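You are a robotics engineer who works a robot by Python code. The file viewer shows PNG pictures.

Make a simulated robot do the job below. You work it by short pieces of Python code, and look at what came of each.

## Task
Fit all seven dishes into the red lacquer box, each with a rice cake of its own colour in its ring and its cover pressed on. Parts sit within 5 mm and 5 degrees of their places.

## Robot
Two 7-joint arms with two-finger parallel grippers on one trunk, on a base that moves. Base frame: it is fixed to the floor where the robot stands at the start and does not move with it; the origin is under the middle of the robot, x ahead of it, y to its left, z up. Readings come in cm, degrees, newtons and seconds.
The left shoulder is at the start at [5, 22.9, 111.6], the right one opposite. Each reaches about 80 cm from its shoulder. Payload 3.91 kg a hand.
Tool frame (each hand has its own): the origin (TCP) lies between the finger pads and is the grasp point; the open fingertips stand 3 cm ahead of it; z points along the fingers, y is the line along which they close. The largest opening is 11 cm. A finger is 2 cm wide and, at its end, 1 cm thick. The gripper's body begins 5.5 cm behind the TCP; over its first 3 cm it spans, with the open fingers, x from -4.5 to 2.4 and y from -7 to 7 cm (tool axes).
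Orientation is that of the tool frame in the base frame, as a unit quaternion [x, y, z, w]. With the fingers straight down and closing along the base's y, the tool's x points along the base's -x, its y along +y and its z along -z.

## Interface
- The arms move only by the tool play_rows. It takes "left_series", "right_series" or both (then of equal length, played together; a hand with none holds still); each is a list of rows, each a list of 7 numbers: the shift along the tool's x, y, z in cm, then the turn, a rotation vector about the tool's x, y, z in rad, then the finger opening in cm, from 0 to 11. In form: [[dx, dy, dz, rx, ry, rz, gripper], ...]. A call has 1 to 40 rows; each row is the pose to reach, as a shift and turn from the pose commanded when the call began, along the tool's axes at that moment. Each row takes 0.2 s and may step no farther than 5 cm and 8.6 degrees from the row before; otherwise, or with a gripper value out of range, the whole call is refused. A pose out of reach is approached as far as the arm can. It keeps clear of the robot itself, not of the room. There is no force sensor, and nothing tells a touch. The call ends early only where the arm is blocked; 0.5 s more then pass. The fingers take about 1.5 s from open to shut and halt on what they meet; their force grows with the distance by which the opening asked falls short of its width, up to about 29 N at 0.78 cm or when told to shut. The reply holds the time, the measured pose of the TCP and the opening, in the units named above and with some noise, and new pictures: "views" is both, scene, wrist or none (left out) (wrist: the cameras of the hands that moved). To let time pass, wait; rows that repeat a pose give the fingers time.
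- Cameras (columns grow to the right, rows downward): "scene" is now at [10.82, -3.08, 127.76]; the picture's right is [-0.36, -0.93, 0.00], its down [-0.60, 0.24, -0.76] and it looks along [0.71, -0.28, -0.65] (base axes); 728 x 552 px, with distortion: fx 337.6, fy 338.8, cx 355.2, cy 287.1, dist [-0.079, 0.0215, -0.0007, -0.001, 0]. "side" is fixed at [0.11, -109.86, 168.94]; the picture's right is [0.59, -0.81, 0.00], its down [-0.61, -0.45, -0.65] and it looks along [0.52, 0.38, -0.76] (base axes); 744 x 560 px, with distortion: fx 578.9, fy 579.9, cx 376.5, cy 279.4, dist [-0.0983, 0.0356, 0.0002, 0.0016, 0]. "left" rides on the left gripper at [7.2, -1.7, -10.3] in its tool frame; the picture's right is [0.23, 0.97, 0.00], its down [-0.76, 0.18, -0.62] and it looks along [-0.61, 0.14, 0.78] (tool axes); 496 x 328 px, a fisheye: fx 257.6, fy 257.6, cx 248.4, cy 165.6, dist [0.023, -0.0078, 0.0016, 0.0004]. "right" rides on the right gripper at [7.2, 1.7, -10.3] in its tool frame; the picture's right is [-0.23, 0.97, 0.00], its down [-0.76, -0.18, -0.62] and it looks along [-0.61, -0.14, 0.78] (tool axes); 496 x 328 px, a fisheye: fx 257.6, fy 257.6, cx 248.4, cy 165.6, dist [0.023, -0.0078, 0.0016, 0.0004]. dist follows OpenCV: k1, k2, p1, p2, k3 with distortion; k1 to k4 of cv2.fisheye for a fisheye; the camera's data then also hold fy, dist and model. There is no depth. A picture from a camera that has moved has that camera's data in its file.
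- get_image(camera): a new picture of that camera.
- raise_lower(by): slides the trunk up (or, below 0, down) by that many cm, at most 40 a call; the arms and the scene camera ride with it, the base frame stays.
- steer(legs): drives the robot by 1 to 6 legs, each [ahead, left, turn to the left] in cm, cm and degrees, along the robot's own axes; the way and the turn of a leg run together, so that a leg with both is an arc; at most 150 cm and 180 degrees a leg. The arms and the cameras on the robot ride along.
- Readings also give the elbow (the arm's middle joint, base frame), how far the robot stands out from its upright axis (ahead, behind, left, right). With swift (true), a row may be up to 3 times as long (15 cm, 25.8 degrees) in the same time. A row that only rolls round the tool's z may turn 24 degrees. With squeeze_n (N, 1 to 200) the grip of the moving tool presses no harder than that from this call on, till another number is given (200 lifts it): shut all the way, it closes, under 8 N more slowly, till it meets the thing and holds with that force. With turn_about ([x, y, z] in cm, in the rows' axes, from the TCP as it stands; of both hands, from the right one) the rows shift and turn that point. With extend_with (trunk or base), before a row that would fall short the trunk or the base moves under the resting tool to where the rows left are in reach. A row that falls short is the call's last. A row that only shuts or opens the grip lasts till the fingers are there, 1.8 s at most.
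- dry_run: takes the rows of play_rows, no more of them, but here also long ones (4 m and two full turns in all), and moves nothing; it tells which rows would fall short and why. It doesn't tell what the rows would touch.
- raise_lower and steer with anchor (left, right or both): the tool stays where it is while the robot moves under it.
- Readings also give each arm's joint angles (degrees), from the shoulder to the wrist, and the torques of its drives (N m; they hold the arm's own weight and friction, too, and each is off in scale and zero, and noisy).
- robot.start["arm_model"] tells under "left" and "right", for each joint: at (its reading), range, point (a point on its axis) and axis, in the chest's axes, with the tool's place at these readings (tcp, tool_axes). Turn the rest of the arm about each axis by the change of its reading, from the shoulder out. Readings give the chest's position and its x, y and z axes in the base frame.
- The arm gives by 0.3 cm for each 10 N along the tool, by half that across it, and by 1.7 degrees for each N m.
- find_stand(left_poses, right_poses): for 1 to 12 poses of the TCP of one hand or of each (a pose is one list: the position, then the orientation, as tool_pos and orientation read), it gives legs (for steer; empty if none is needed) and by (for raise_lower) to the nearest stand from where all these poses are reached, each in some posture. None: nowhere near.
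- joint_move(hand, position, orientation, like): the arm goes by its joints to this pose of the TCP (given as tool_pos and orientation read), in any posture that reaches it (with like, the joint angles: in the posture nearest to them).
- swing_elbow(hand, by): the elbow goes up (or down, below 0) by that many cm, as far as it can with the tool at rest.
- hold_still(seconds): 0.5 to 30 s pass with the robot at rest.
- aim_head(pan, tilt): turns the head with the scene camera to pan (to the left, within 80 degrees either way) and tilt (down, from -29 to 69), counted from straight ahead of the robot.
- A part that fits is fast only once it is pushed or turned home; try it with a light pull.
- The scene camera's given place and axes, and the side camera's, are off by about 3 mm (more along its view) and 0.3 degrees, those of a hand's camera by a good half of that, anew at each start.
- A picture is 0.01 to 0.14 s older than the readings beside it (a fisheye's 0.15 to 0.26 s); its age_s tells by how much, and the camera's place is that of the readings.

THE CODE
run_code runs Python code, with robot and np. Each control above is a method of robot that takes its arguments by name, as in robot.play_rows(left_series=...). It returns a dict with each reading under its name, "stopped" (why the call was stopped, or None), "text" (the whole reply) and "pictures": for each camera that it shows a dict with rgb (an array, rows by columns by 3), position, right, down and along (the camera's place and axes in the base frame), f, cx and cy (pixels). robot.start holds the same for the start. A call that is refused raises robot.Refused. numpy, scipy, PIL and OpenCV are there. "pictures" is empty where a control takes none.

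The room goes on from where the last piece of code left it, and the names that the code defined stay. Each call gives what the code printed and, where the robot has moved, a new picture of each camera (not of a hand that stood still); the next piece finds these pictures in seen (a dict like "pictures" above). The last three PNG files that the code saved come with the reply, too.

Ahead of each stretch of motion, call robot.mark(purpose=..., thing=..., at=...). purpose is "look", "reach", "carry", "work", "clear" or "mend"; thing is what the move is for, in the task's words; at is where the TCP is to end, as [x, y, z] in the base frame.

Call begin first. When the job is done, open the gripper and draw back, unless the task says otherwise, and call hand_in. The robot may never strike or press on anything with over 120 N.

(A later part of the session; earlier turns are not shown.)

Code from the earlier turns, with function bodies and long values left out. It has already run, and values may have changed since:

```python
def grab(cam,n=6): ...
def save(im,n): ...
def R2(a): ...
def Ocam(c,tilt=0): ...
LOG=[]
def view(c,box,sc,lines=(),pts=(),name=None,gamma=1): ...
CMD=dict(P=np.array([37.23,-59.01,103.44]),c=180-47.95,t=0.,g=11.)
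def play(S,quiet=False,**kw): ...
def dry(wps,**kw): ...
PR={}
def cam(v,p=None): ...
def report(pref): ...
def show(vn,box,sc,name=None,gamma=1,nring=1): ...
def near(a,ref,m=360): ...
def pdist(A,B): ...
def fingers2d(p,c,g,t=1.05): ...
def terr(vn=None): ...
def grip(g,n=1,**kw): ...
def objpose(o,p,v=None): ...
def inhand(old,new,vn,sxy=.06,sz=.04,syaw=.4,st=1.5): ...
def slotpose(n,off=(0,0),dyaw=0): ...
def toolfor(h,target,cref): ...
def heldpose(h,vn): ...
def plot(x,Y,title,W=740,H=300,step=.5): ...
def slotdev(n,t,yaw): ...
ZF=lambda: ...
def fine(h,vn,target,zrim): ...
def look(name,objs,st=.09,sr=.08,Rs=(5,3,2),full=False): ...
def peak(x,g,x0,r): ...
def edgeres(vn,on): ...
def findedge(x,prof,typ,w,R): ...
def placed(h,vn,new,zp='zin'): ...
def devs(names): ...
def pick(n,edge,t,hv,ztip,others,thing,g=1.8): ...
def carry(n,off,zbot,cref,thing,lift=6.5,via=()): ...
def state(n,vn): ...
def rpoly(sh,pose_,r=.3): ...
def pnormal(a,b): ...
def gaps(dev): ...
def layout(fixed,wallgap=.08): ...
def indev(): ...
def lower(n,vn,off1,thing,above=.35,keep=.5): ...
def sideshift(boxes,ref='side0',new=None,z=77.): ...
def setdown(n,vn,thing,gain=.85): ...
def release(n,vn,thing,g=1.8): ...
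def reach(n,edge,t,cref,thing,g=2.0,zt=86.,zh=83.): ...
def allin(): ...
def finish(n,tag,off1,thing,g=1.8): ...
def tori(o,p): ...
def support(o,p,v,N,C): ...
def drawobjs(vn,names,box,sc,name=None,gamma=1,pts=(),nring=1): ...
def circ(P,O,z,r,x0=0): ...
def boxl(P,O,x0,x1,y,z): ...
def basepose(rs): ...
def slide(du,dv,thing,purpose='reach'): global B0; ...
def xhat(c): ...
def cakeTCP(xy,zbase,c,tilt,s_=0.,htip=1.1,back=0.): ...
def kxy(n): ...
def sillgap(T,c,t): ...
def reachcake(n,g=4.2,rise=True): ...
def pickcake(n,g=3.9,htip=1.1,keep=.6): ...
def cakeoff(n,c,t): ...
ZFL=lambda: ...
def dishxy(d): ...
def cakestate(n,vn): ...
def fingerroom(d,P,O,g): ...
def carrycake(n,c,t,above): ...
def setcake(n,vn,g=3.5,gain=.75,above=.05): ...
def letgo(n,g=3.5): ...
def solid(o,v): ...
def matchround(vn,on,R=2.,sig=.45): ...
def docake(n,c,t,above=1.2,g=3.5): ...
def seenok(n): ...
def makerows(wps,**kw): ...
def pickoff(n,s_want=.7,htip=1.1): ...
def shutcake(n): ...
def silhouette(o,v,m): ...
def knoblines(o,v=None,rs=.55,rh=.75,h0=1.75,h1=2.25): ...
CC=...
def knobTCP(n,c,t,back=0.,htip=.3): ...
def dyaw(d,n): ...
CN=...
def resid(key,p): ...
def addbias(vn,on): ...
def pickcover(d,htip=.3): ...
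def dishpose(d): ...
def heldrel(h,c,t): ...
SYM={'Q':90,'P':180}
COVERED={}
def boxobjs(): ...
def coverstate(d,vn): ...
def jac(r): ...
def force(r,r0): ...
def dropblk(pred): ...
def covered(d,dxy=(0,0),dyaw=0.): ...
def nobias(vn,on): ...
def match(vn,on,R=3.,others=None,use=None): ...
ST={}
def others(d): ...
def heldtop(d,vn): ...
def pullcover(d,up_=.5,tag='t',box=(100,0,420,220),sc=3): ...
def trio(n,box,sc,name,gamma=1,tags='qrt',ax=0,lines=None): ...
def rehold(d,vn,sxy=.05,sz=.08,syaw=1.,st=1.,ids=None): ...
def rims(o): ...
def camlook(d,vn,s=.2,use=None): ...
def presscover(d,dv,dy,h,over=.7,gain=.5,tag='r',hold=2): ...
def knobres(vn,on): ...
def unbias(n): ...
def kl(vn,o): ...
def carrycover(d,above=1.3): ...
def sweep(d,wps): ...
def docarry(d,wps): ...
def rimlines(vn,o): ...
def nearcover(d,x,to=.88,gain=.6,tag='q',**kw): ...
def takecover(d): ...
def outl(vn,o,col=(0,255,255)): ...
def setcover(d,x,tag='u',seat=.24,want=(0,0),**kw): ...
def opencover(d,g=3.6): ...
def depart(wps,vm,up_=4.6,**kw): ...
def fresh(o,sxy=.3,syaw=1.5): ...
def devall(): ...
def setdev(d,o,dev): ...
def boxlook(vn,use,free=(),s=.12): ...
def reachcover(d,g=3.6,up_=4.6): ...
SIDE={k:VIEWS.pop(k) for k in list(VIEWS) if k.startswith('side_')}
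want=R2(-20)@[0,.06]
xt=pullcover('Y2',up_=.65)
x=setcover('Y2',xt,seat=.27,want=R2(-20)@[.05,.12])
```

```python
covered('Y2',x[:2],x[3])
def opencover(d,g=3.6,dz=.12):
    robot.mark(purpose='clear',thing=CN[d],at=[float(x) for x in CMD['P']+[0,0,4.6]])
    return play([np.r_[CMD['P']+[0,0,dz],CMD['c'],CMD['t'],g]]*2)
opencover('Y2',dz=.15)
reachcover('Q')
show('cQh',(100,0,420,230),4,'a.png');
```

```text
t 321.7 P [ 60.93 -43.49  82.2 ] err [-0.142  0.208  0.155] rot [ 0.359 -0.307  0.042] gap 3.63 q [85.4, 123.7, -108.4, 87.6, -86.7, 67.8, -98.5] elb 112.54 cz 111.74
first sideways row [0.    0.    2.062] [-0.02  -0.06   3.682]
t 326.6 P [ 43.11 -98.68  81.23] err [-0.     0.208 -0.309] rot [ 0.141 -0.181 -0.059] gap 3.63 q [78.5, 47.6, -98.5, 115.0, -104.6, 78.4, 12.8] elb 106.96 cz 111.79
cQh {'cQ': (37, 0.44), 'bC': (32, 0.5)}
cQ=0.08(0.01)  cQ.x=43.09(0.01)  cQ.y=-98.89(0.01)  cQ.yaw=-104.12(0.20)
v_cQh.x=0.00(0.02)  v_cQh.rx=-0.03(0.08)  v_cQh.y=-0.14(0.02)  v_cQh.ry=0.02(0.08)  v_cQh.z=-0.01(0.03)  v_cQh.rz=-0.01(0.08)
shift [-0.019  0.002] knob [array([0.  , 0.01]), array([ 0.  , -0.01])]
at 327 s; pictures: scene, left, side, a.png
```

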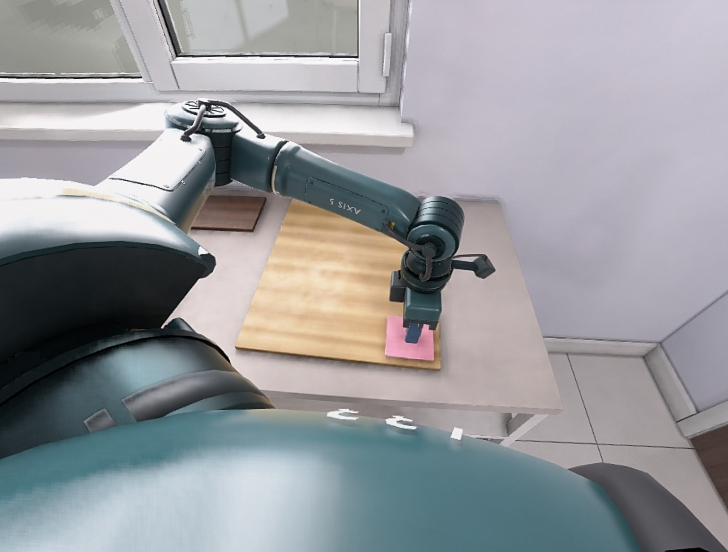

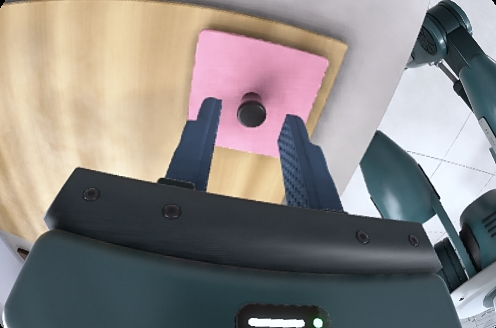

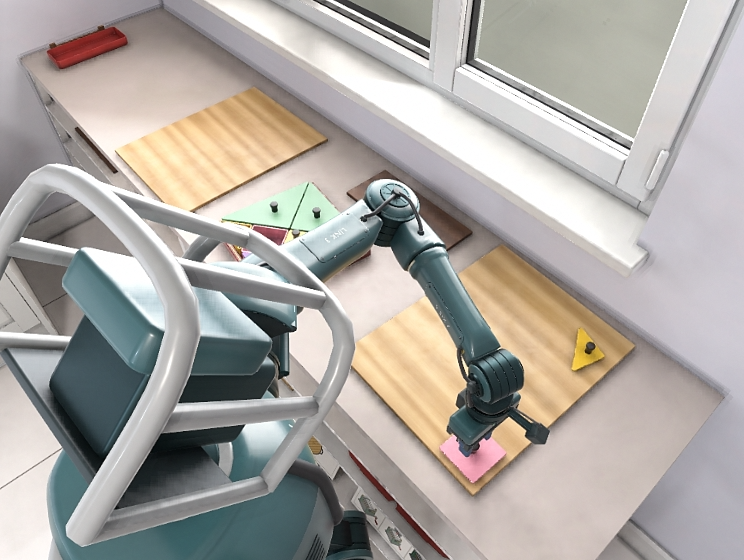

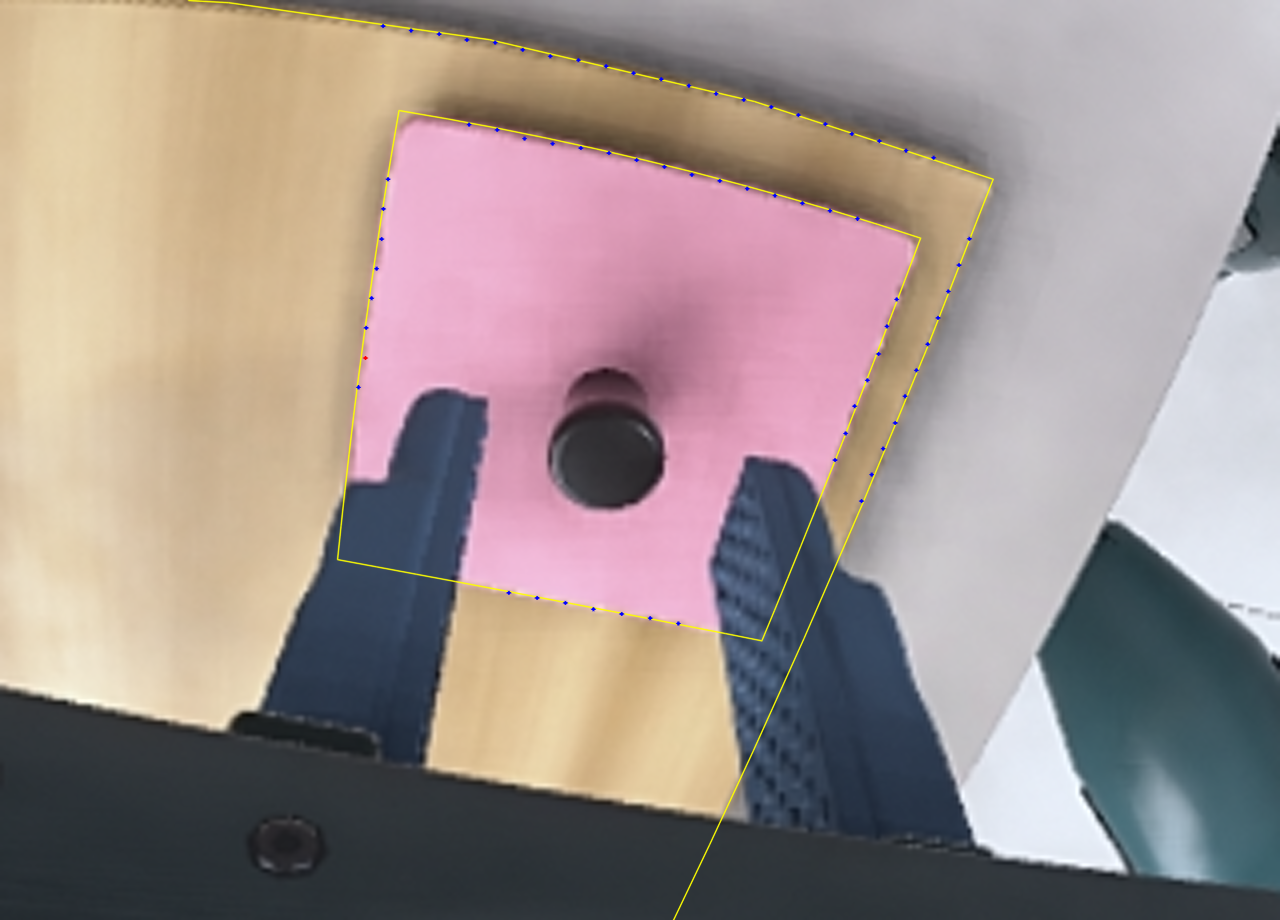

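```python
wps=takecover('Q')
```

```text
t 327.7 P [ 43.05 -98.91  78.98] err [-0.04   0.013 -0.08 ] rot [ 0.141 -0.181 -0.059] gap 3.63 q [76.0, 46.6, -99.6, 113.0, -107.2, 76.2, 12.8] elb 105.59 cz 111.79
t 328.6 P [ 43.05 -98.9   78.98] err [-0.04   0.023 -0.08 ] rot [ 0.141 -0.181 -0.059] gap 1.63 q [76.0, 46.6, -99.6, 113.0, -107.2, 76.3, 12.8] elb 105.59 cz 111.79
cQg {'cQc': (39, 0.23), 'bC': (45, 0.17)}
cQg cQc {0: (14, 0.07), 1: (1, 0.5), 2: (8, 0.05), 3: (16, 0.07)}
cQ=0.08(0.01)  cQ.x=43.09(0.01)  cQ.y=-98.89(0.01)  cQ.yaw=-104.12(0.20)
cQc.x=42.97(0.02)  cQc.y=-98.95(0.03)  cQc.yaw=-104.03(0.30)
hcQ.x=0.05(nan)  hcQ.y=-0.01(nan)  hcQ.yaw=0.04(nan)  hcQ.z=-3.36(nan)  hcQ.rx=-0.14(nan)  hcQ.ry=-0.17(nan)
biased [array([-0.05,  0.  ]), array([0.02, 0.02])]
cQc.x=43.01(0.02)  cQc.y=-98.88(0.03)  cQc.yaw=-103.99(0.30)
cQg cQc {0: (14, 0.08), 1: (1, -0.02), 2: (8, 0.07), 3: (16, -0.05)}
plain [array([0.01, 0.01]), array([-0.01,  0.  ])]
hcQ.x=0.01(nan)  hcQ.y=-0.01(nan)  hcQ.yaw=0.06(nan)  hcQ.z=-3.42(nan)  hcQ.rx=-0.14(nan)  hcQ.ry=-0.18(nan)
mean [array([-0.03,  0.  ]), array([0.03, 0.01])]
[(array([ 43.09 , -98.923,  83.56 ]), 256.0, 0, 0), (array([ 47.831, -77.634,  86.375]), np.float64(269.6118903853055), 0, 0), (array([ 56.635, -38.098,  86.375]), np.float64(294.8911153865871), 0, 0), (array([ 56.635, -38.098,  83.275]), np.float64(294.8911153865871), 0, 0)]
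[('pcM', np.float64(1.2), 2.68), ('pcP', 99, 7.65), ('pcG1', 99, 6.23), ('pcG2', 99, 4.2), ('pcY2', np.float64(1.0), 1.57), ('cY1', 99, 26.54)]
every row is in reach
at 329 s; pictures: scene, left, side, a.png
```

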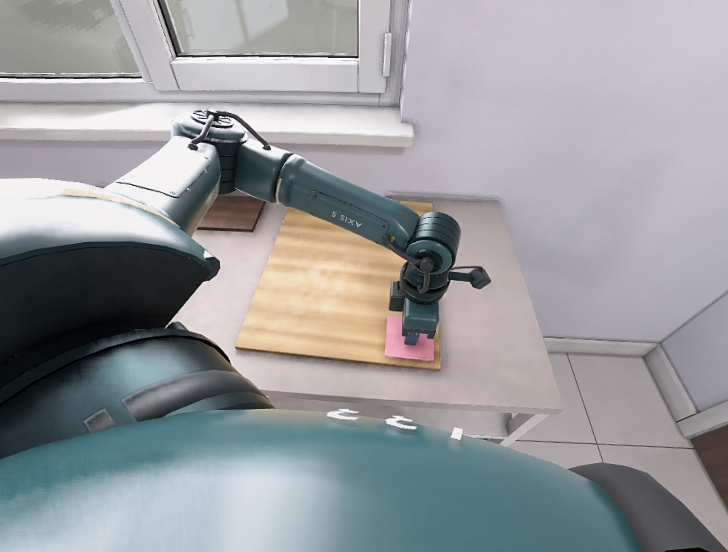

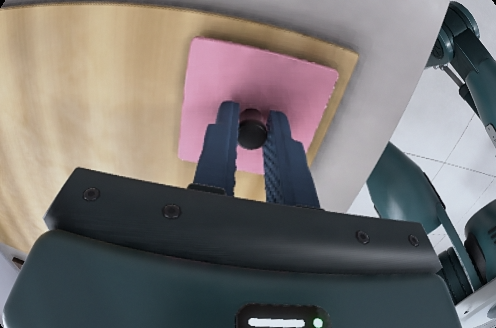

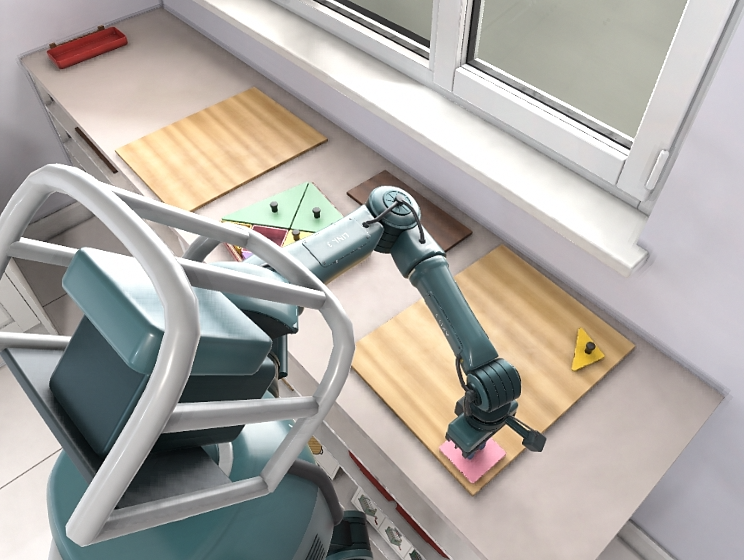

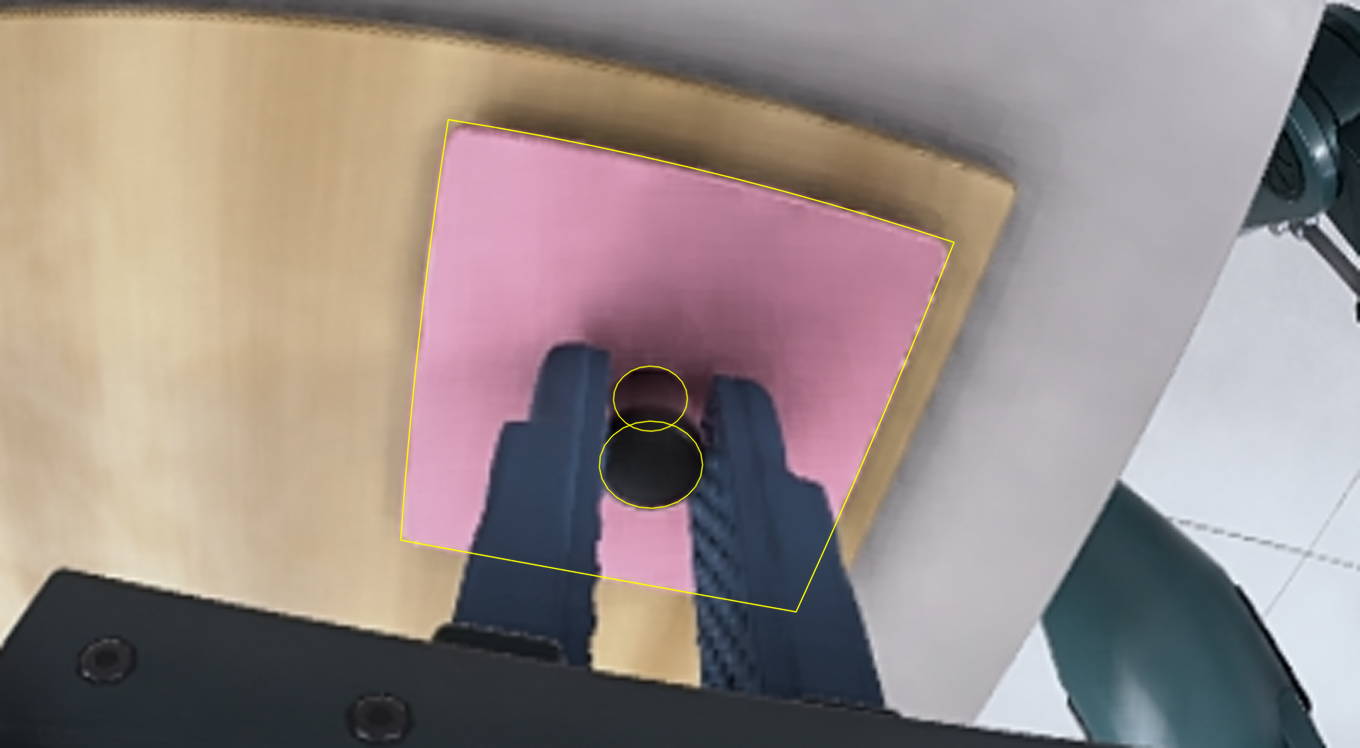

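```python
PR['hcQ.x']=-.02; print(knobres('cQg','hcQ'))
def carrycover(d,above=1.3,pref=10,extra=.5):
    n,c,t=CC[d]; h='h'+n; D=dishpose(d); _,y0=heldrel(h,CMD['c'],t); c2=CMD['c']+near(D[2]-y0,pref,SYM.get(d,360)); off,_=heldrel(h,c2,t)
    T=np.r_[D[:2],PR['zin']+above]-off; P0_=CMD['P'].copy(); O=Ocam(CMD['c'],t); zt=T[2]-above+4.4+extra
    return [(P0_-O[:,2]*4.5,CMD['c'],t,0),(np.r_[P0_[:2]+.35*(T[:2]-P0_[:2]),zt],CMD['c']+.35*(c2-CMD['c']),t,0),(np.r_[T[:2],zt],c2,t,0),(T,c2,t,0)]
wps=carrycover('Q',1.4,pref=-50); print(wps); sw=sweep('Q',wps); print(sw); print(dry(wps))
assert min(s[1] for s in sw)>1.2
x=docarry('Q',wps); dropblk(lambda k:k==('cQp','pQ')); report(['v_cQp'])
c=cam('cQp'); L=rimlines('cQp','pQ')+kl('cQp','hcQ')+sum([outl('cQp',o) for o in COVERED.values()],[])
save(np.concatenate([view(c,(100,0,440,190),3.9,gamma=.8),view(c,(100,0,440,190),3.9,gamma=.8,lines=L)]),'a.png')
```

```text
[array([0.  , 0.01]), array([0., 0.])]
[(array([ 43.09 , -98.923,  83.56 ]), 256.0, 0, 0), (array([ 47.826, -77.649,  86.875]), np.float64(238.1118903853055), 0, 0), (array([ 56.62 , -38.142,  86.875]), np.float64(204.8911153865871), 0, 0), (array([ 56.62 , -38.142,  83.375]), np.float64(204.8911153865871), 0, 0)]
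[('pcM', np.float64(1.67), 2.76), ('pcP', 99, 7.75), ('pcG1', 99, 6.25), ('pcG2', 99, 4.2), ('pcY2', np.float64(1.5), 1.67), ('cY1', 99, 26.54)]
every row is in reach
t 334.3 P [ 56.7  -37.96  83.48] err [0.08  0.182 0.105] rot [ 0.273 -0.174 -0.07 ] gap 1.63 q [86.1, 133.0, -107.1, 87.5, -86.5, 70.1, -154.1] elb 112.37 cz 111.77
cQp {'pY1': (19, 0.05), 'box': (64, 0.08)}
 cover-dish xy, top above rim, yaw [ 0.018  0.161  1.511 -0.06 ]
cQp hcQ {0: (13, 0.15), 1: (1, -0.23), 2: (8, 0.28), 3: (17, 0.52)}
knob [array([0.  , 0.01]), array([0.01, 0.01])]
cQp pQ {2: (12, -1.01)}
v_cQp.x=-0.07(0.02)  v_cQp.rx=-0.01(0.12)  v_cQp.y=-0.04(0.04)  v_cQp.ry=0.01(0.12)  v_cQp.z=0.01(0.03)  v_cQp.rz=0.01(0.09)
at 334 s; pictures: scene, left, side, a.png
```

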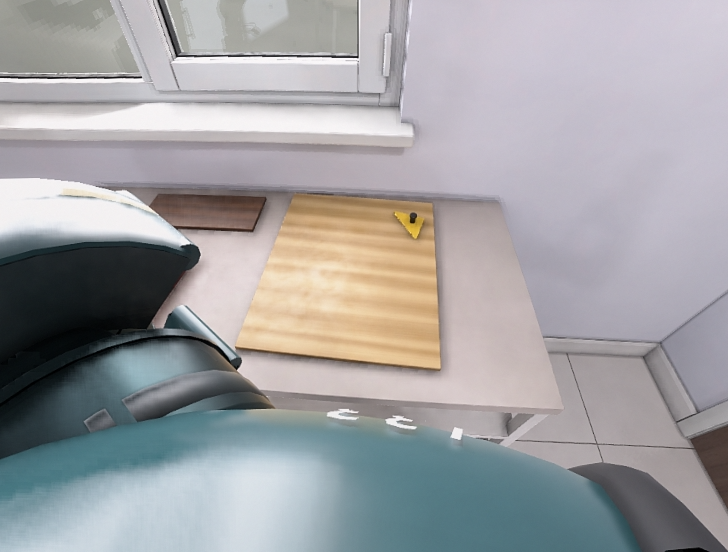

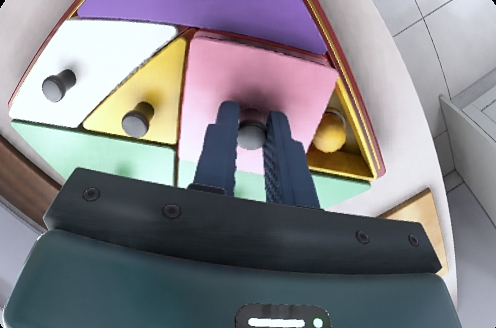

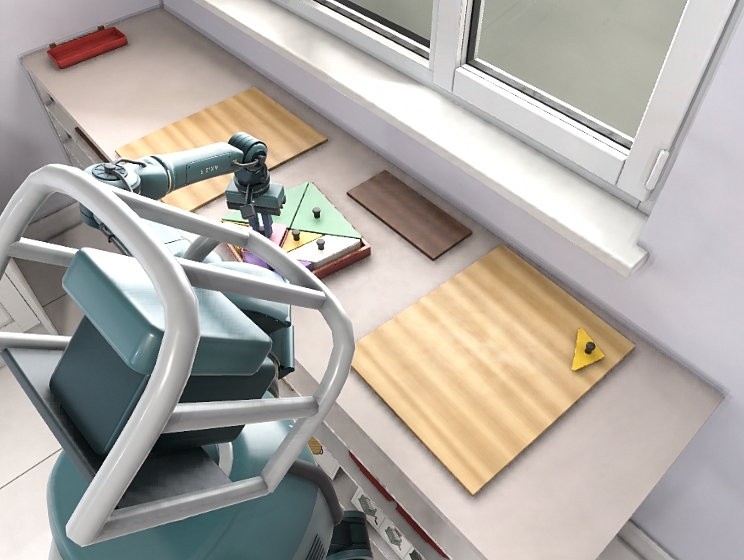

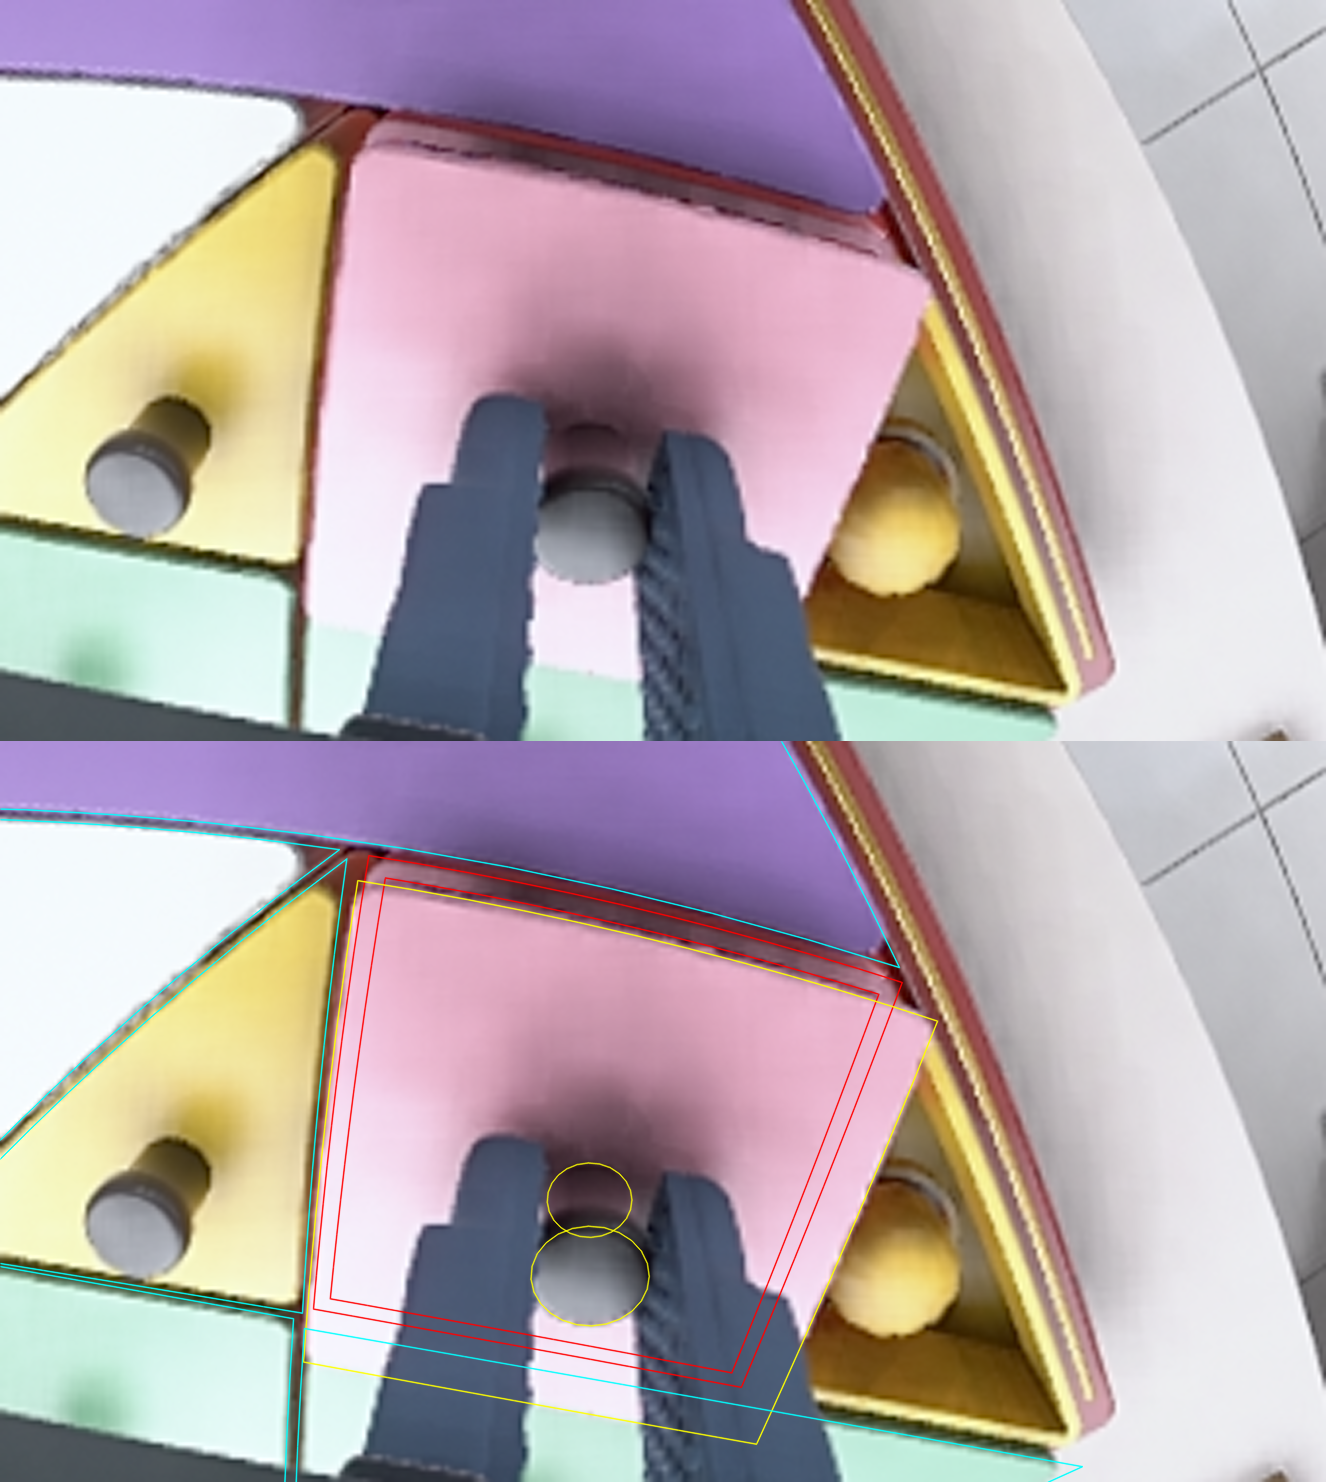

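```python
x=nearcover('Q',x,to=.86)
trio('cQ',(160,15,370,175),6,'a.png',.8,tags='q')
```

```text
t 335.4 P [ 56.5  -38.12  82.7 ] err [-0.11   0.119 -0.024] rot [ 0.298 -0.286 -0.112] gap 1.63 q [86.5, 132.9, -108.3, 87.4, -86.7, 69.1, -154.0] elb 112.2 cz 111.77
cQq {'pY1': (19, 0.04), 'box': (66, 0.08)}
 cover-dish xy, top above rim, yaw [-0.092  0.093  0.756 -0.077]
at 335 s; pictures: scene, left, side, a.png
```

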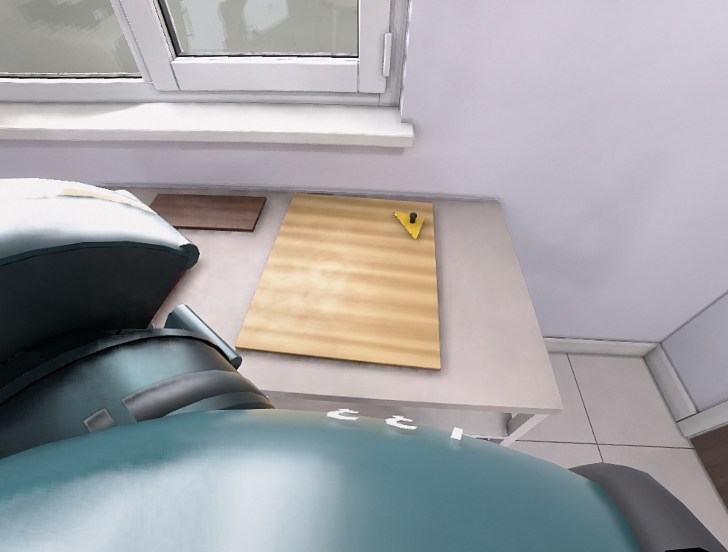

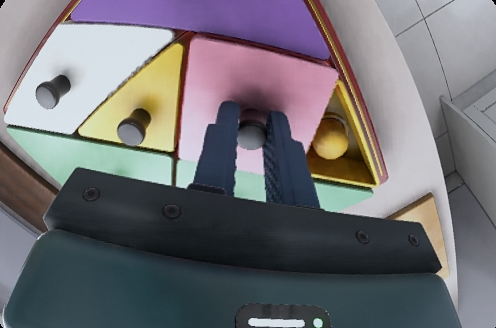

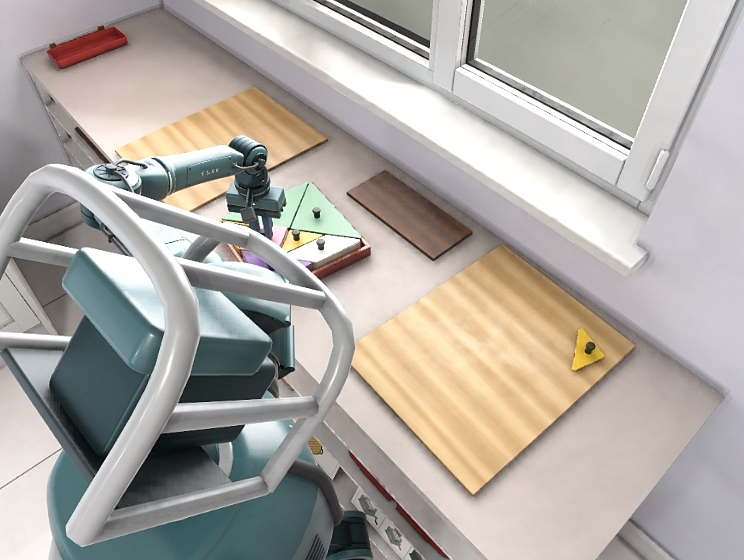

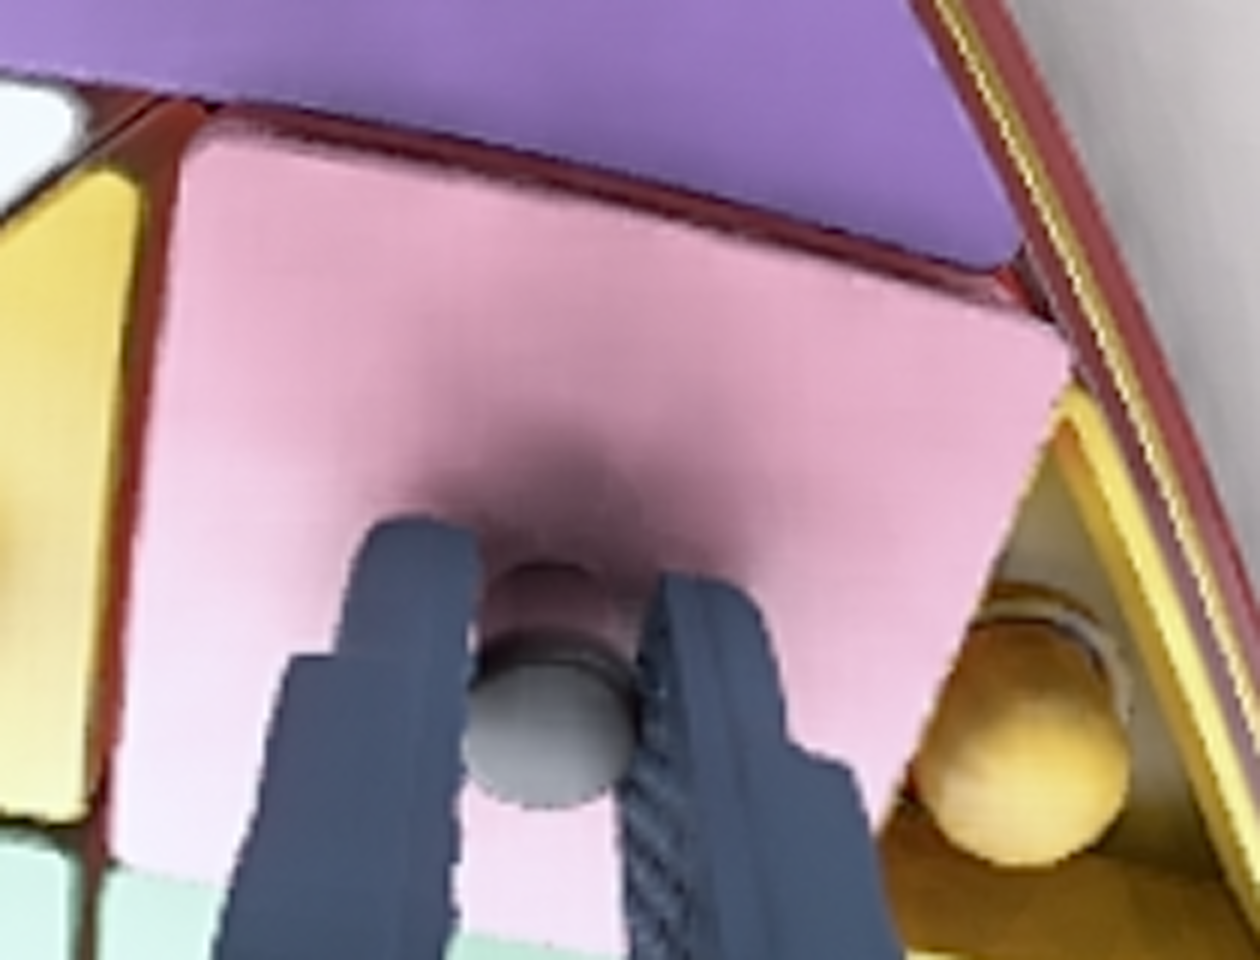

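```python
def presscover(d,dv,dy,h,over=1.85,gain=.6,tag='r',hold=3,**kw):
    n,_,t=CC[d]; r0=LOG[-1]; ZS=CMD['P'][2]-(h-.3); xy=CMD['P'][:2]-gain*np.array(dv); c=CMD['c']-.6*dy; ST.update(ZS=ZS,r0=r0)
    robot.mark(purpose='work',thing=CN[d],at=[xy[0],xy[1],ZS])
    S0=np.r_[xy,CMD['P'][2]-np.clip(h-.75,0,.15),c,t,0]; sv=dict(CMD); CMD.update(P=S0[:3],c=c)
    S=makerows([(np.r_[xy,ZS],c,t,0),(np.r_[xy,ZS-over],c,t,0)],vmax=[.25,.5],ease=1.5,soft=0); CMD.update(sv)
    play(np.r_[[S0],S,[S[-1]]*hold])
    print('force',force(LOG[-1],r0)[:2]); return camlook(d,n+tag,**kw)
xr=presscover('Q',x[:2],x[3],x[2],over=1.95); print('knob',knobres('cQr','hcQ'))
trio('cQ',(160,15,370,175),6,'a.png',.8,tags='r')
```

```text
t 337.9 P [ 56.45 -38.09  81.84] err [-0.215  0.205  1.522] rot [ 0.484 -0.597  0.091] gap 1.63 q [87.8, 132.2, -110.1, 86.5, -87.4, 67.9, -153.9] elb 111.66 cz 111.53
force (array([  3.728,  -2.911, -32.441]), -29.254415207801948)
cQr {'pY1': (28, 0.04), 'box': (67, 0.08)}
 cover-dish xy, top above rim, yaw [ 0.041  0.059 -0.09   0.103]
knob [array([-0.1 ,  0.01]), array([0.19, 0.  ])]
at 338 s; pictures: scene, left, side, a.png
```

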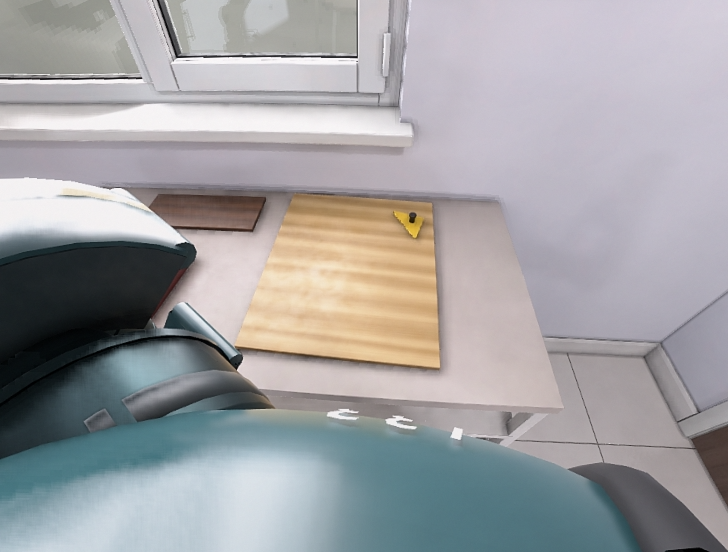

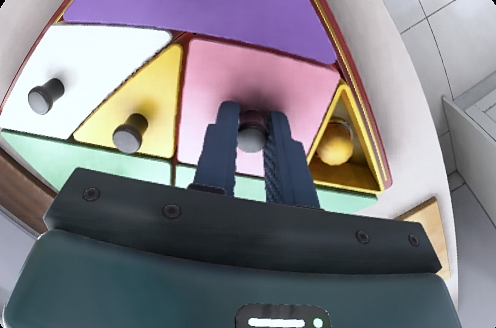

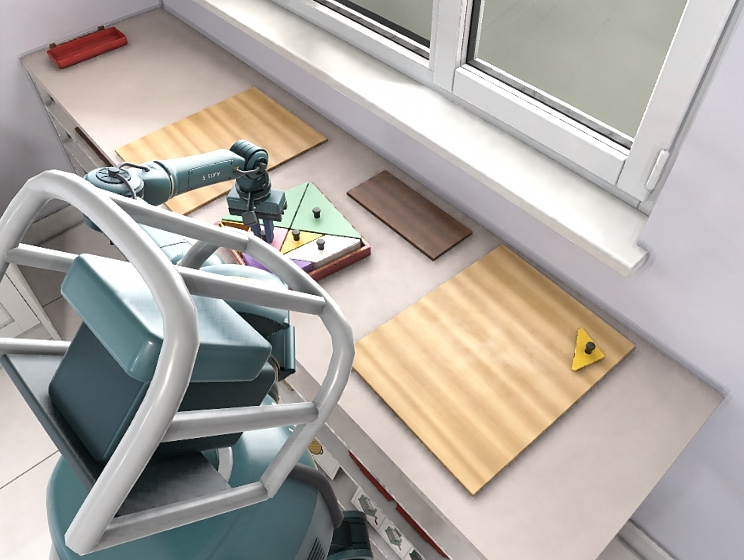

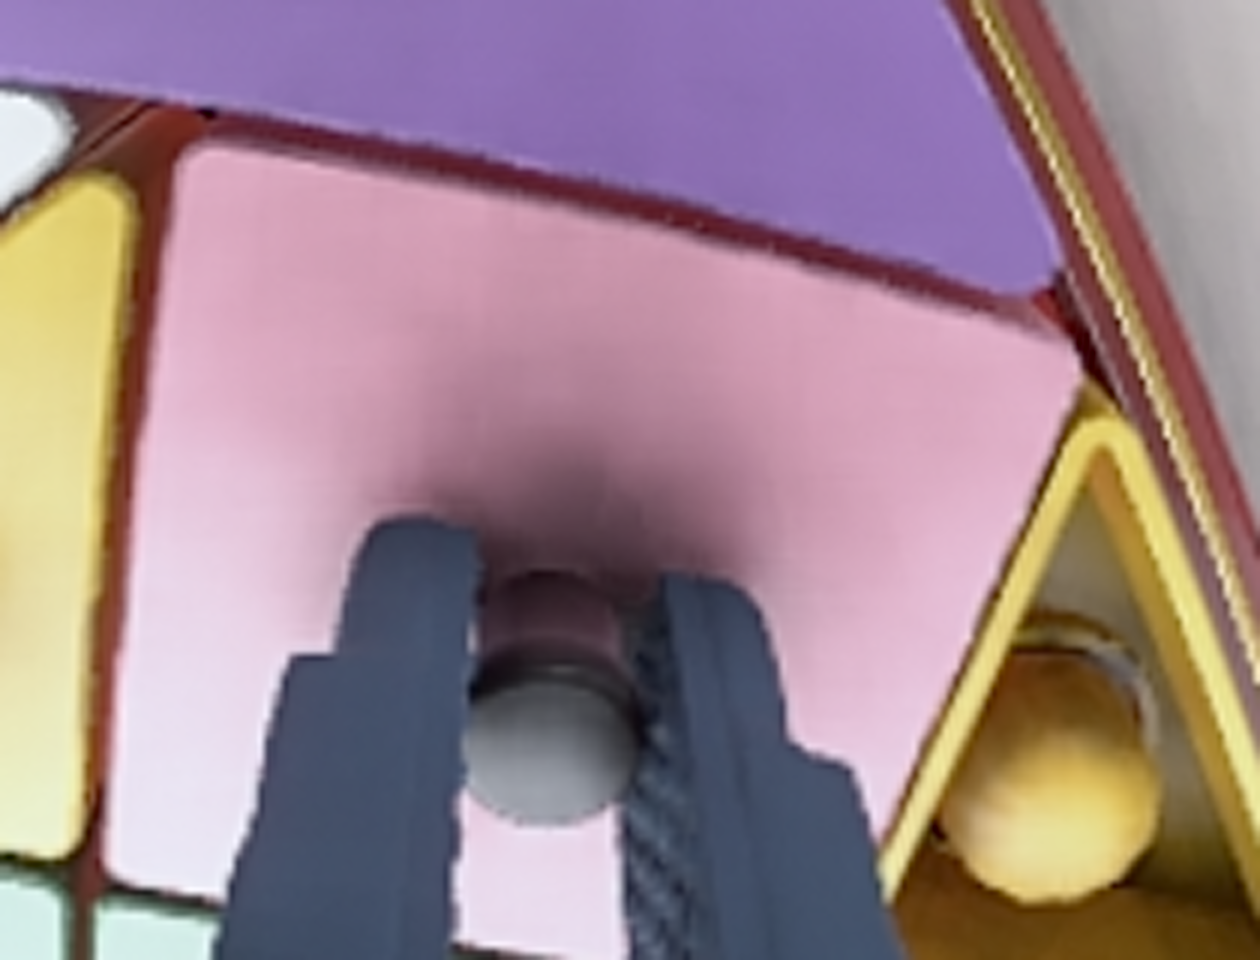

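```python
PR['hcQ.z']+=.32; ST['ZS']-=.35; print('knob',knobres('cQr','hcQ'),heldtop('Q','cQr'))
xt=pullcover('Q',up_=.75); print('knob',knobres('cQt','hcQ'))
trio('cQ',(170,20,360,85),7,'a.png',.8,tags='pqt')
SIDE['Qt']=grab('side',4); view(SIDE['Qt'],(225,195,345,285),10,name='b.png');
```

```text
knob [array([0.04, 0.01]), array([-0.02,  0.  ])] [0.039 0.056 0.23  0.103]
t 339.8 P [ 56.47 -38.06  82.8 ] err [-0.195  0.235  0.132] rot [ 0.186 -0.311 -0.158] gap 1.63 q [86.2, 132.8, -108.0, 87.7, -86.6, 69.2, -153.8] elb 112.28 cz 111.53
force (array([ 2.585,  0.614, -2.081]), 0.20409623929703802)
cQt {'pY1': (19, 0.05), 'box': (66, 0.09)}
 cover-dish xy, top above rim, yaw [-0.06   0.022  1.063 -0.072]
knob [array([ 0.04, -0.01]), array([-0.02,  0.01])]
at 340 s; pictures: scene, left, side, a.png, b.png
```

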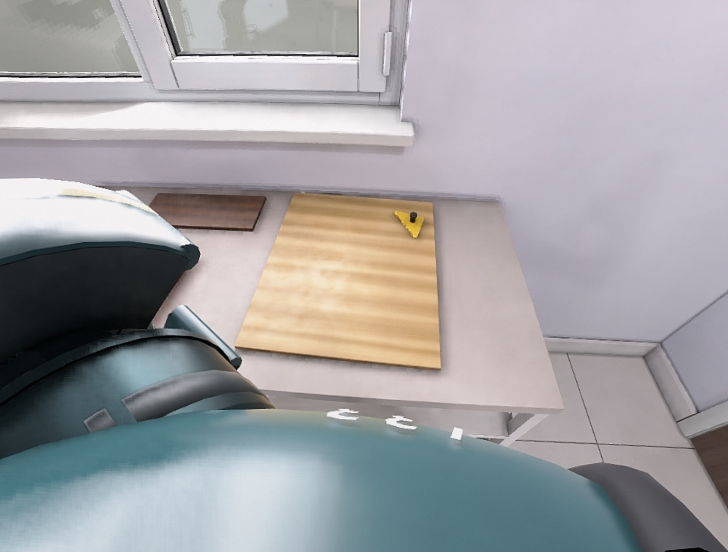

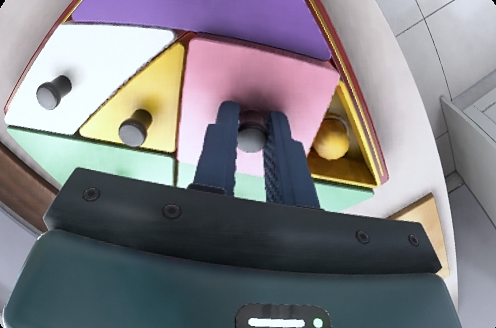

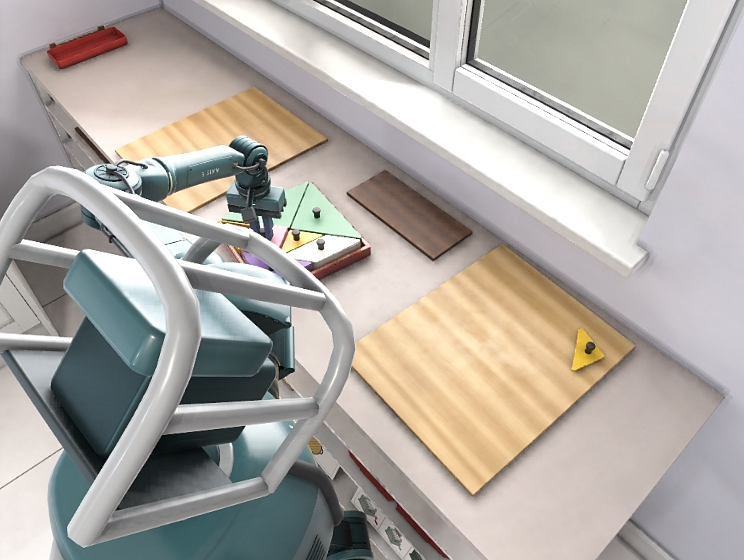

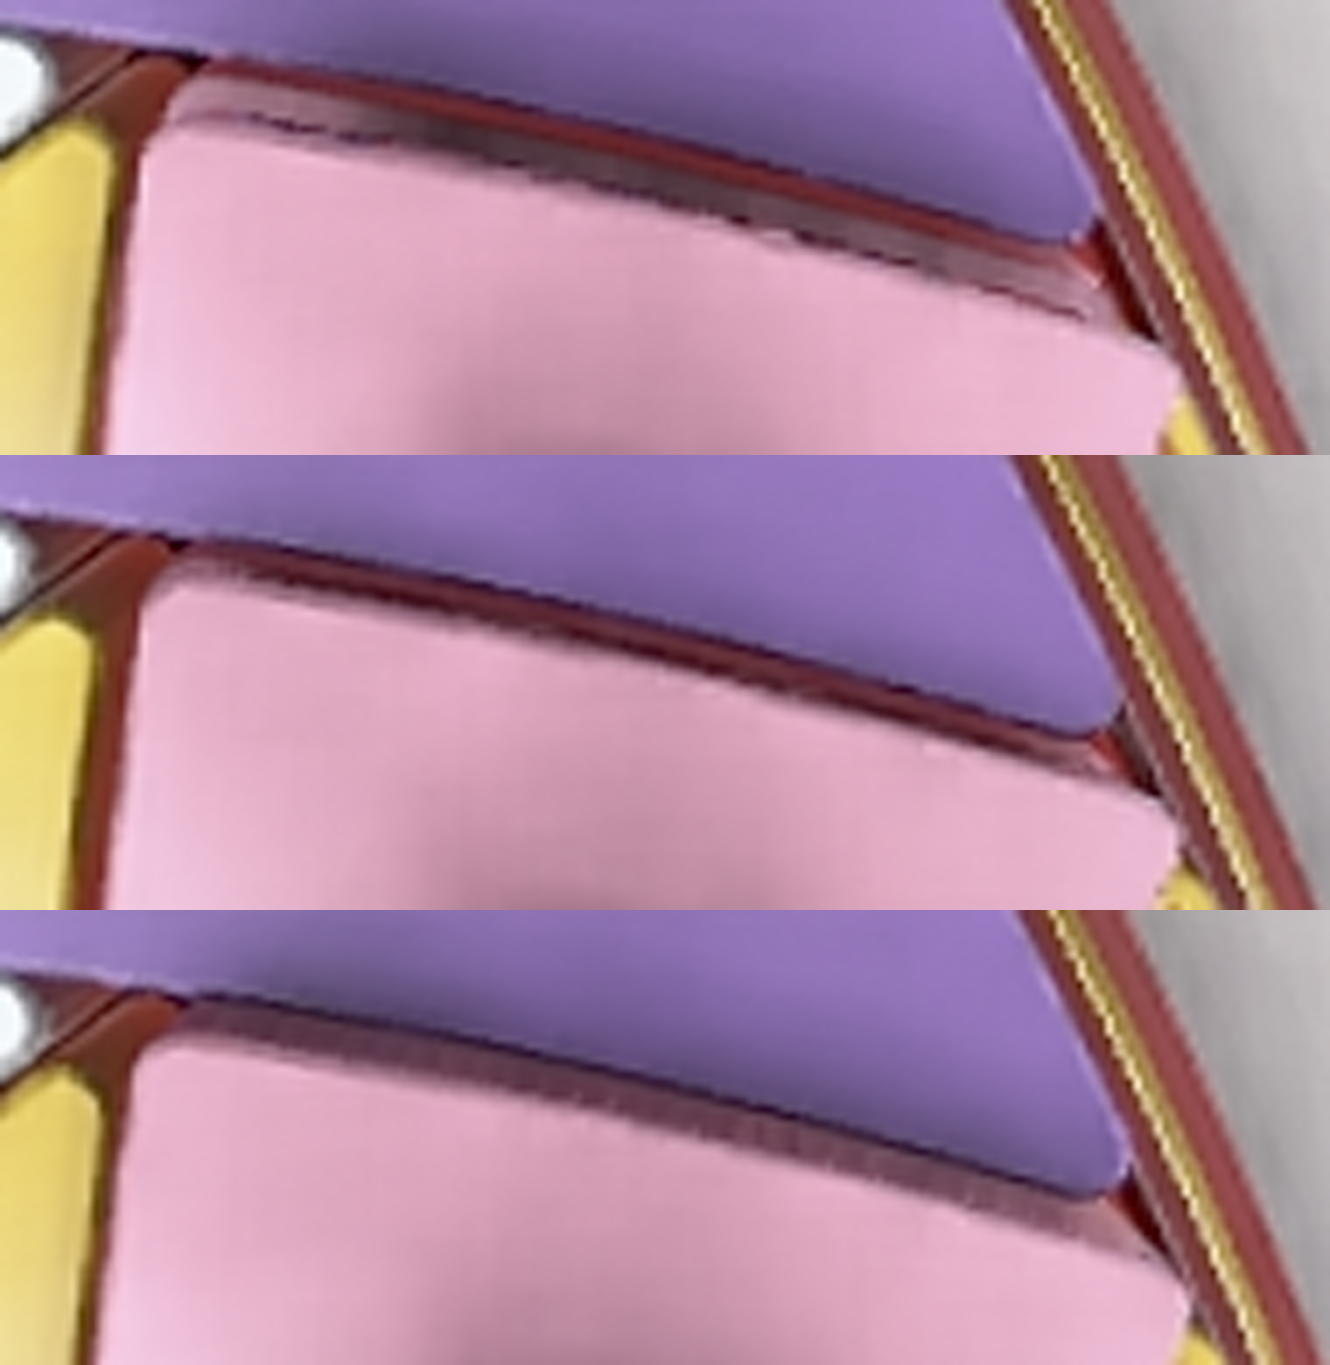

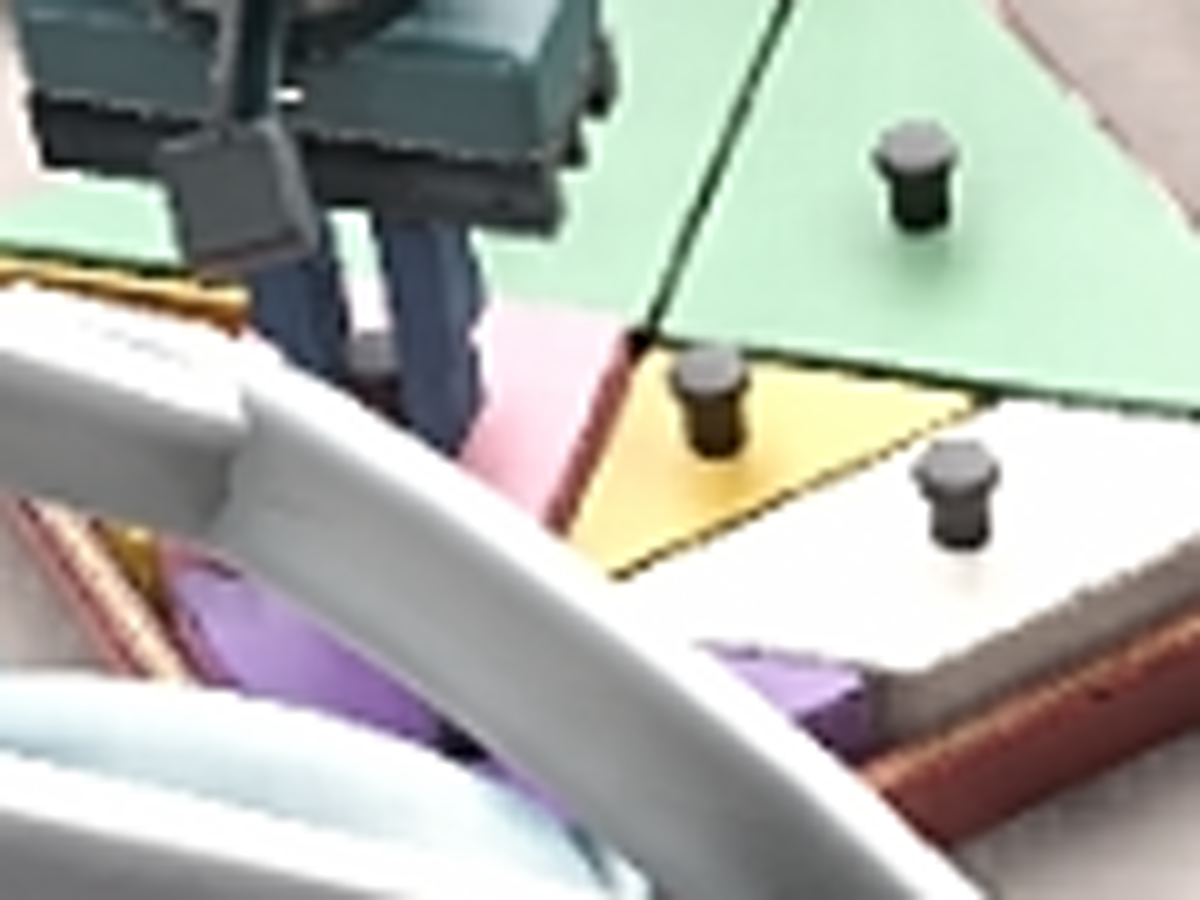

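```python
x=setcover('Q',xt,seat=.27,want=R2(-20)@[.02,-.04]); print('box axes',R2(20)@x[:2])
assert x[2]<.4 and np.linalg.norm(x[:2])<.2 and force(LOG[-1],ST['r0'])[1]>-4
covered('Q',x[:2],x[3]); opencover('Q',dz=.15)
print(CC['Y1'],sillgap(knobTCP('cY1',176,-12),176,-12),sillgap(knobTCP('cY1',176,-12,6.6),176,-12))
reachcover('Y1')
show('cY1h',(100,0,420,230),4,'a.png');
```

```text
t 340.9 P [ 56.6  -38.29  82.  ] err [-0.097  0.038  0.125] rot [ 0.298 -0.286 -0.158] gap 1.63 q [86.7, 132.2, -109.5, 87.2, -86.8, 68.0, -153.5] elb 111.77 cz 111.53
force (array([-0.479, -0.651,  1.299]), 0.7991431510739755)
cQu {'pY1': (28, 0.05), 'box': (68, 0.1)}
 cover-dish xy, top above rim, yaw [ 0.038 -0.094  0.277 -0.075]
box axes [ 0.067 -0.075]
t 341.5 P [ 56.71 -38.09  82.04] err [0.013 0.238 0.015] rot [ 0.298 -0.286 -0.158] gap 3.61 q [86.6, 132.2, -109.3, 87.0, -86.6, 68.1, -153.8] elb 111.77 cz 111.53
('cY1', 176, -12) 4.0 4.3
first sideways row [-0.     0.     2.089] [ 0.019 -0.084  3.72 ]
t 346.9 P [  72.85 -106.67   81.49] err [ 0.023  0.04  -0.168] rot [ 0.531 -0.079  0.023] gap 3.61 q [79.7, 27.7, -93.8, 39.0, -99.7, 71.3, -122.1] elb 106.36 cz 111.66
cY1h {'cY1': (27, 0.28), 'bC': (40, 0.16)}
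cY1.x=73.70(0.02)  cY1.y=-106.79(0.01)  cY1.yaw=-74.27(0.16)
v_cY1h.x=0.04(0.03)  v_cY1h.rx=-0.04(0.06)  v_cY1h.y=0.03(0.02)  v_cY1h.ry=0.02(0.08)  v_cY1h.z=-0.05(0.03)  v_cY1h.rz=-0.01(0.08)
shift [-0.017 -0.018] knob [array([-0.05, -0.03]), array([0.01, 0.  ])]
at 347 s; pictures: scene, left, side, a.png
```

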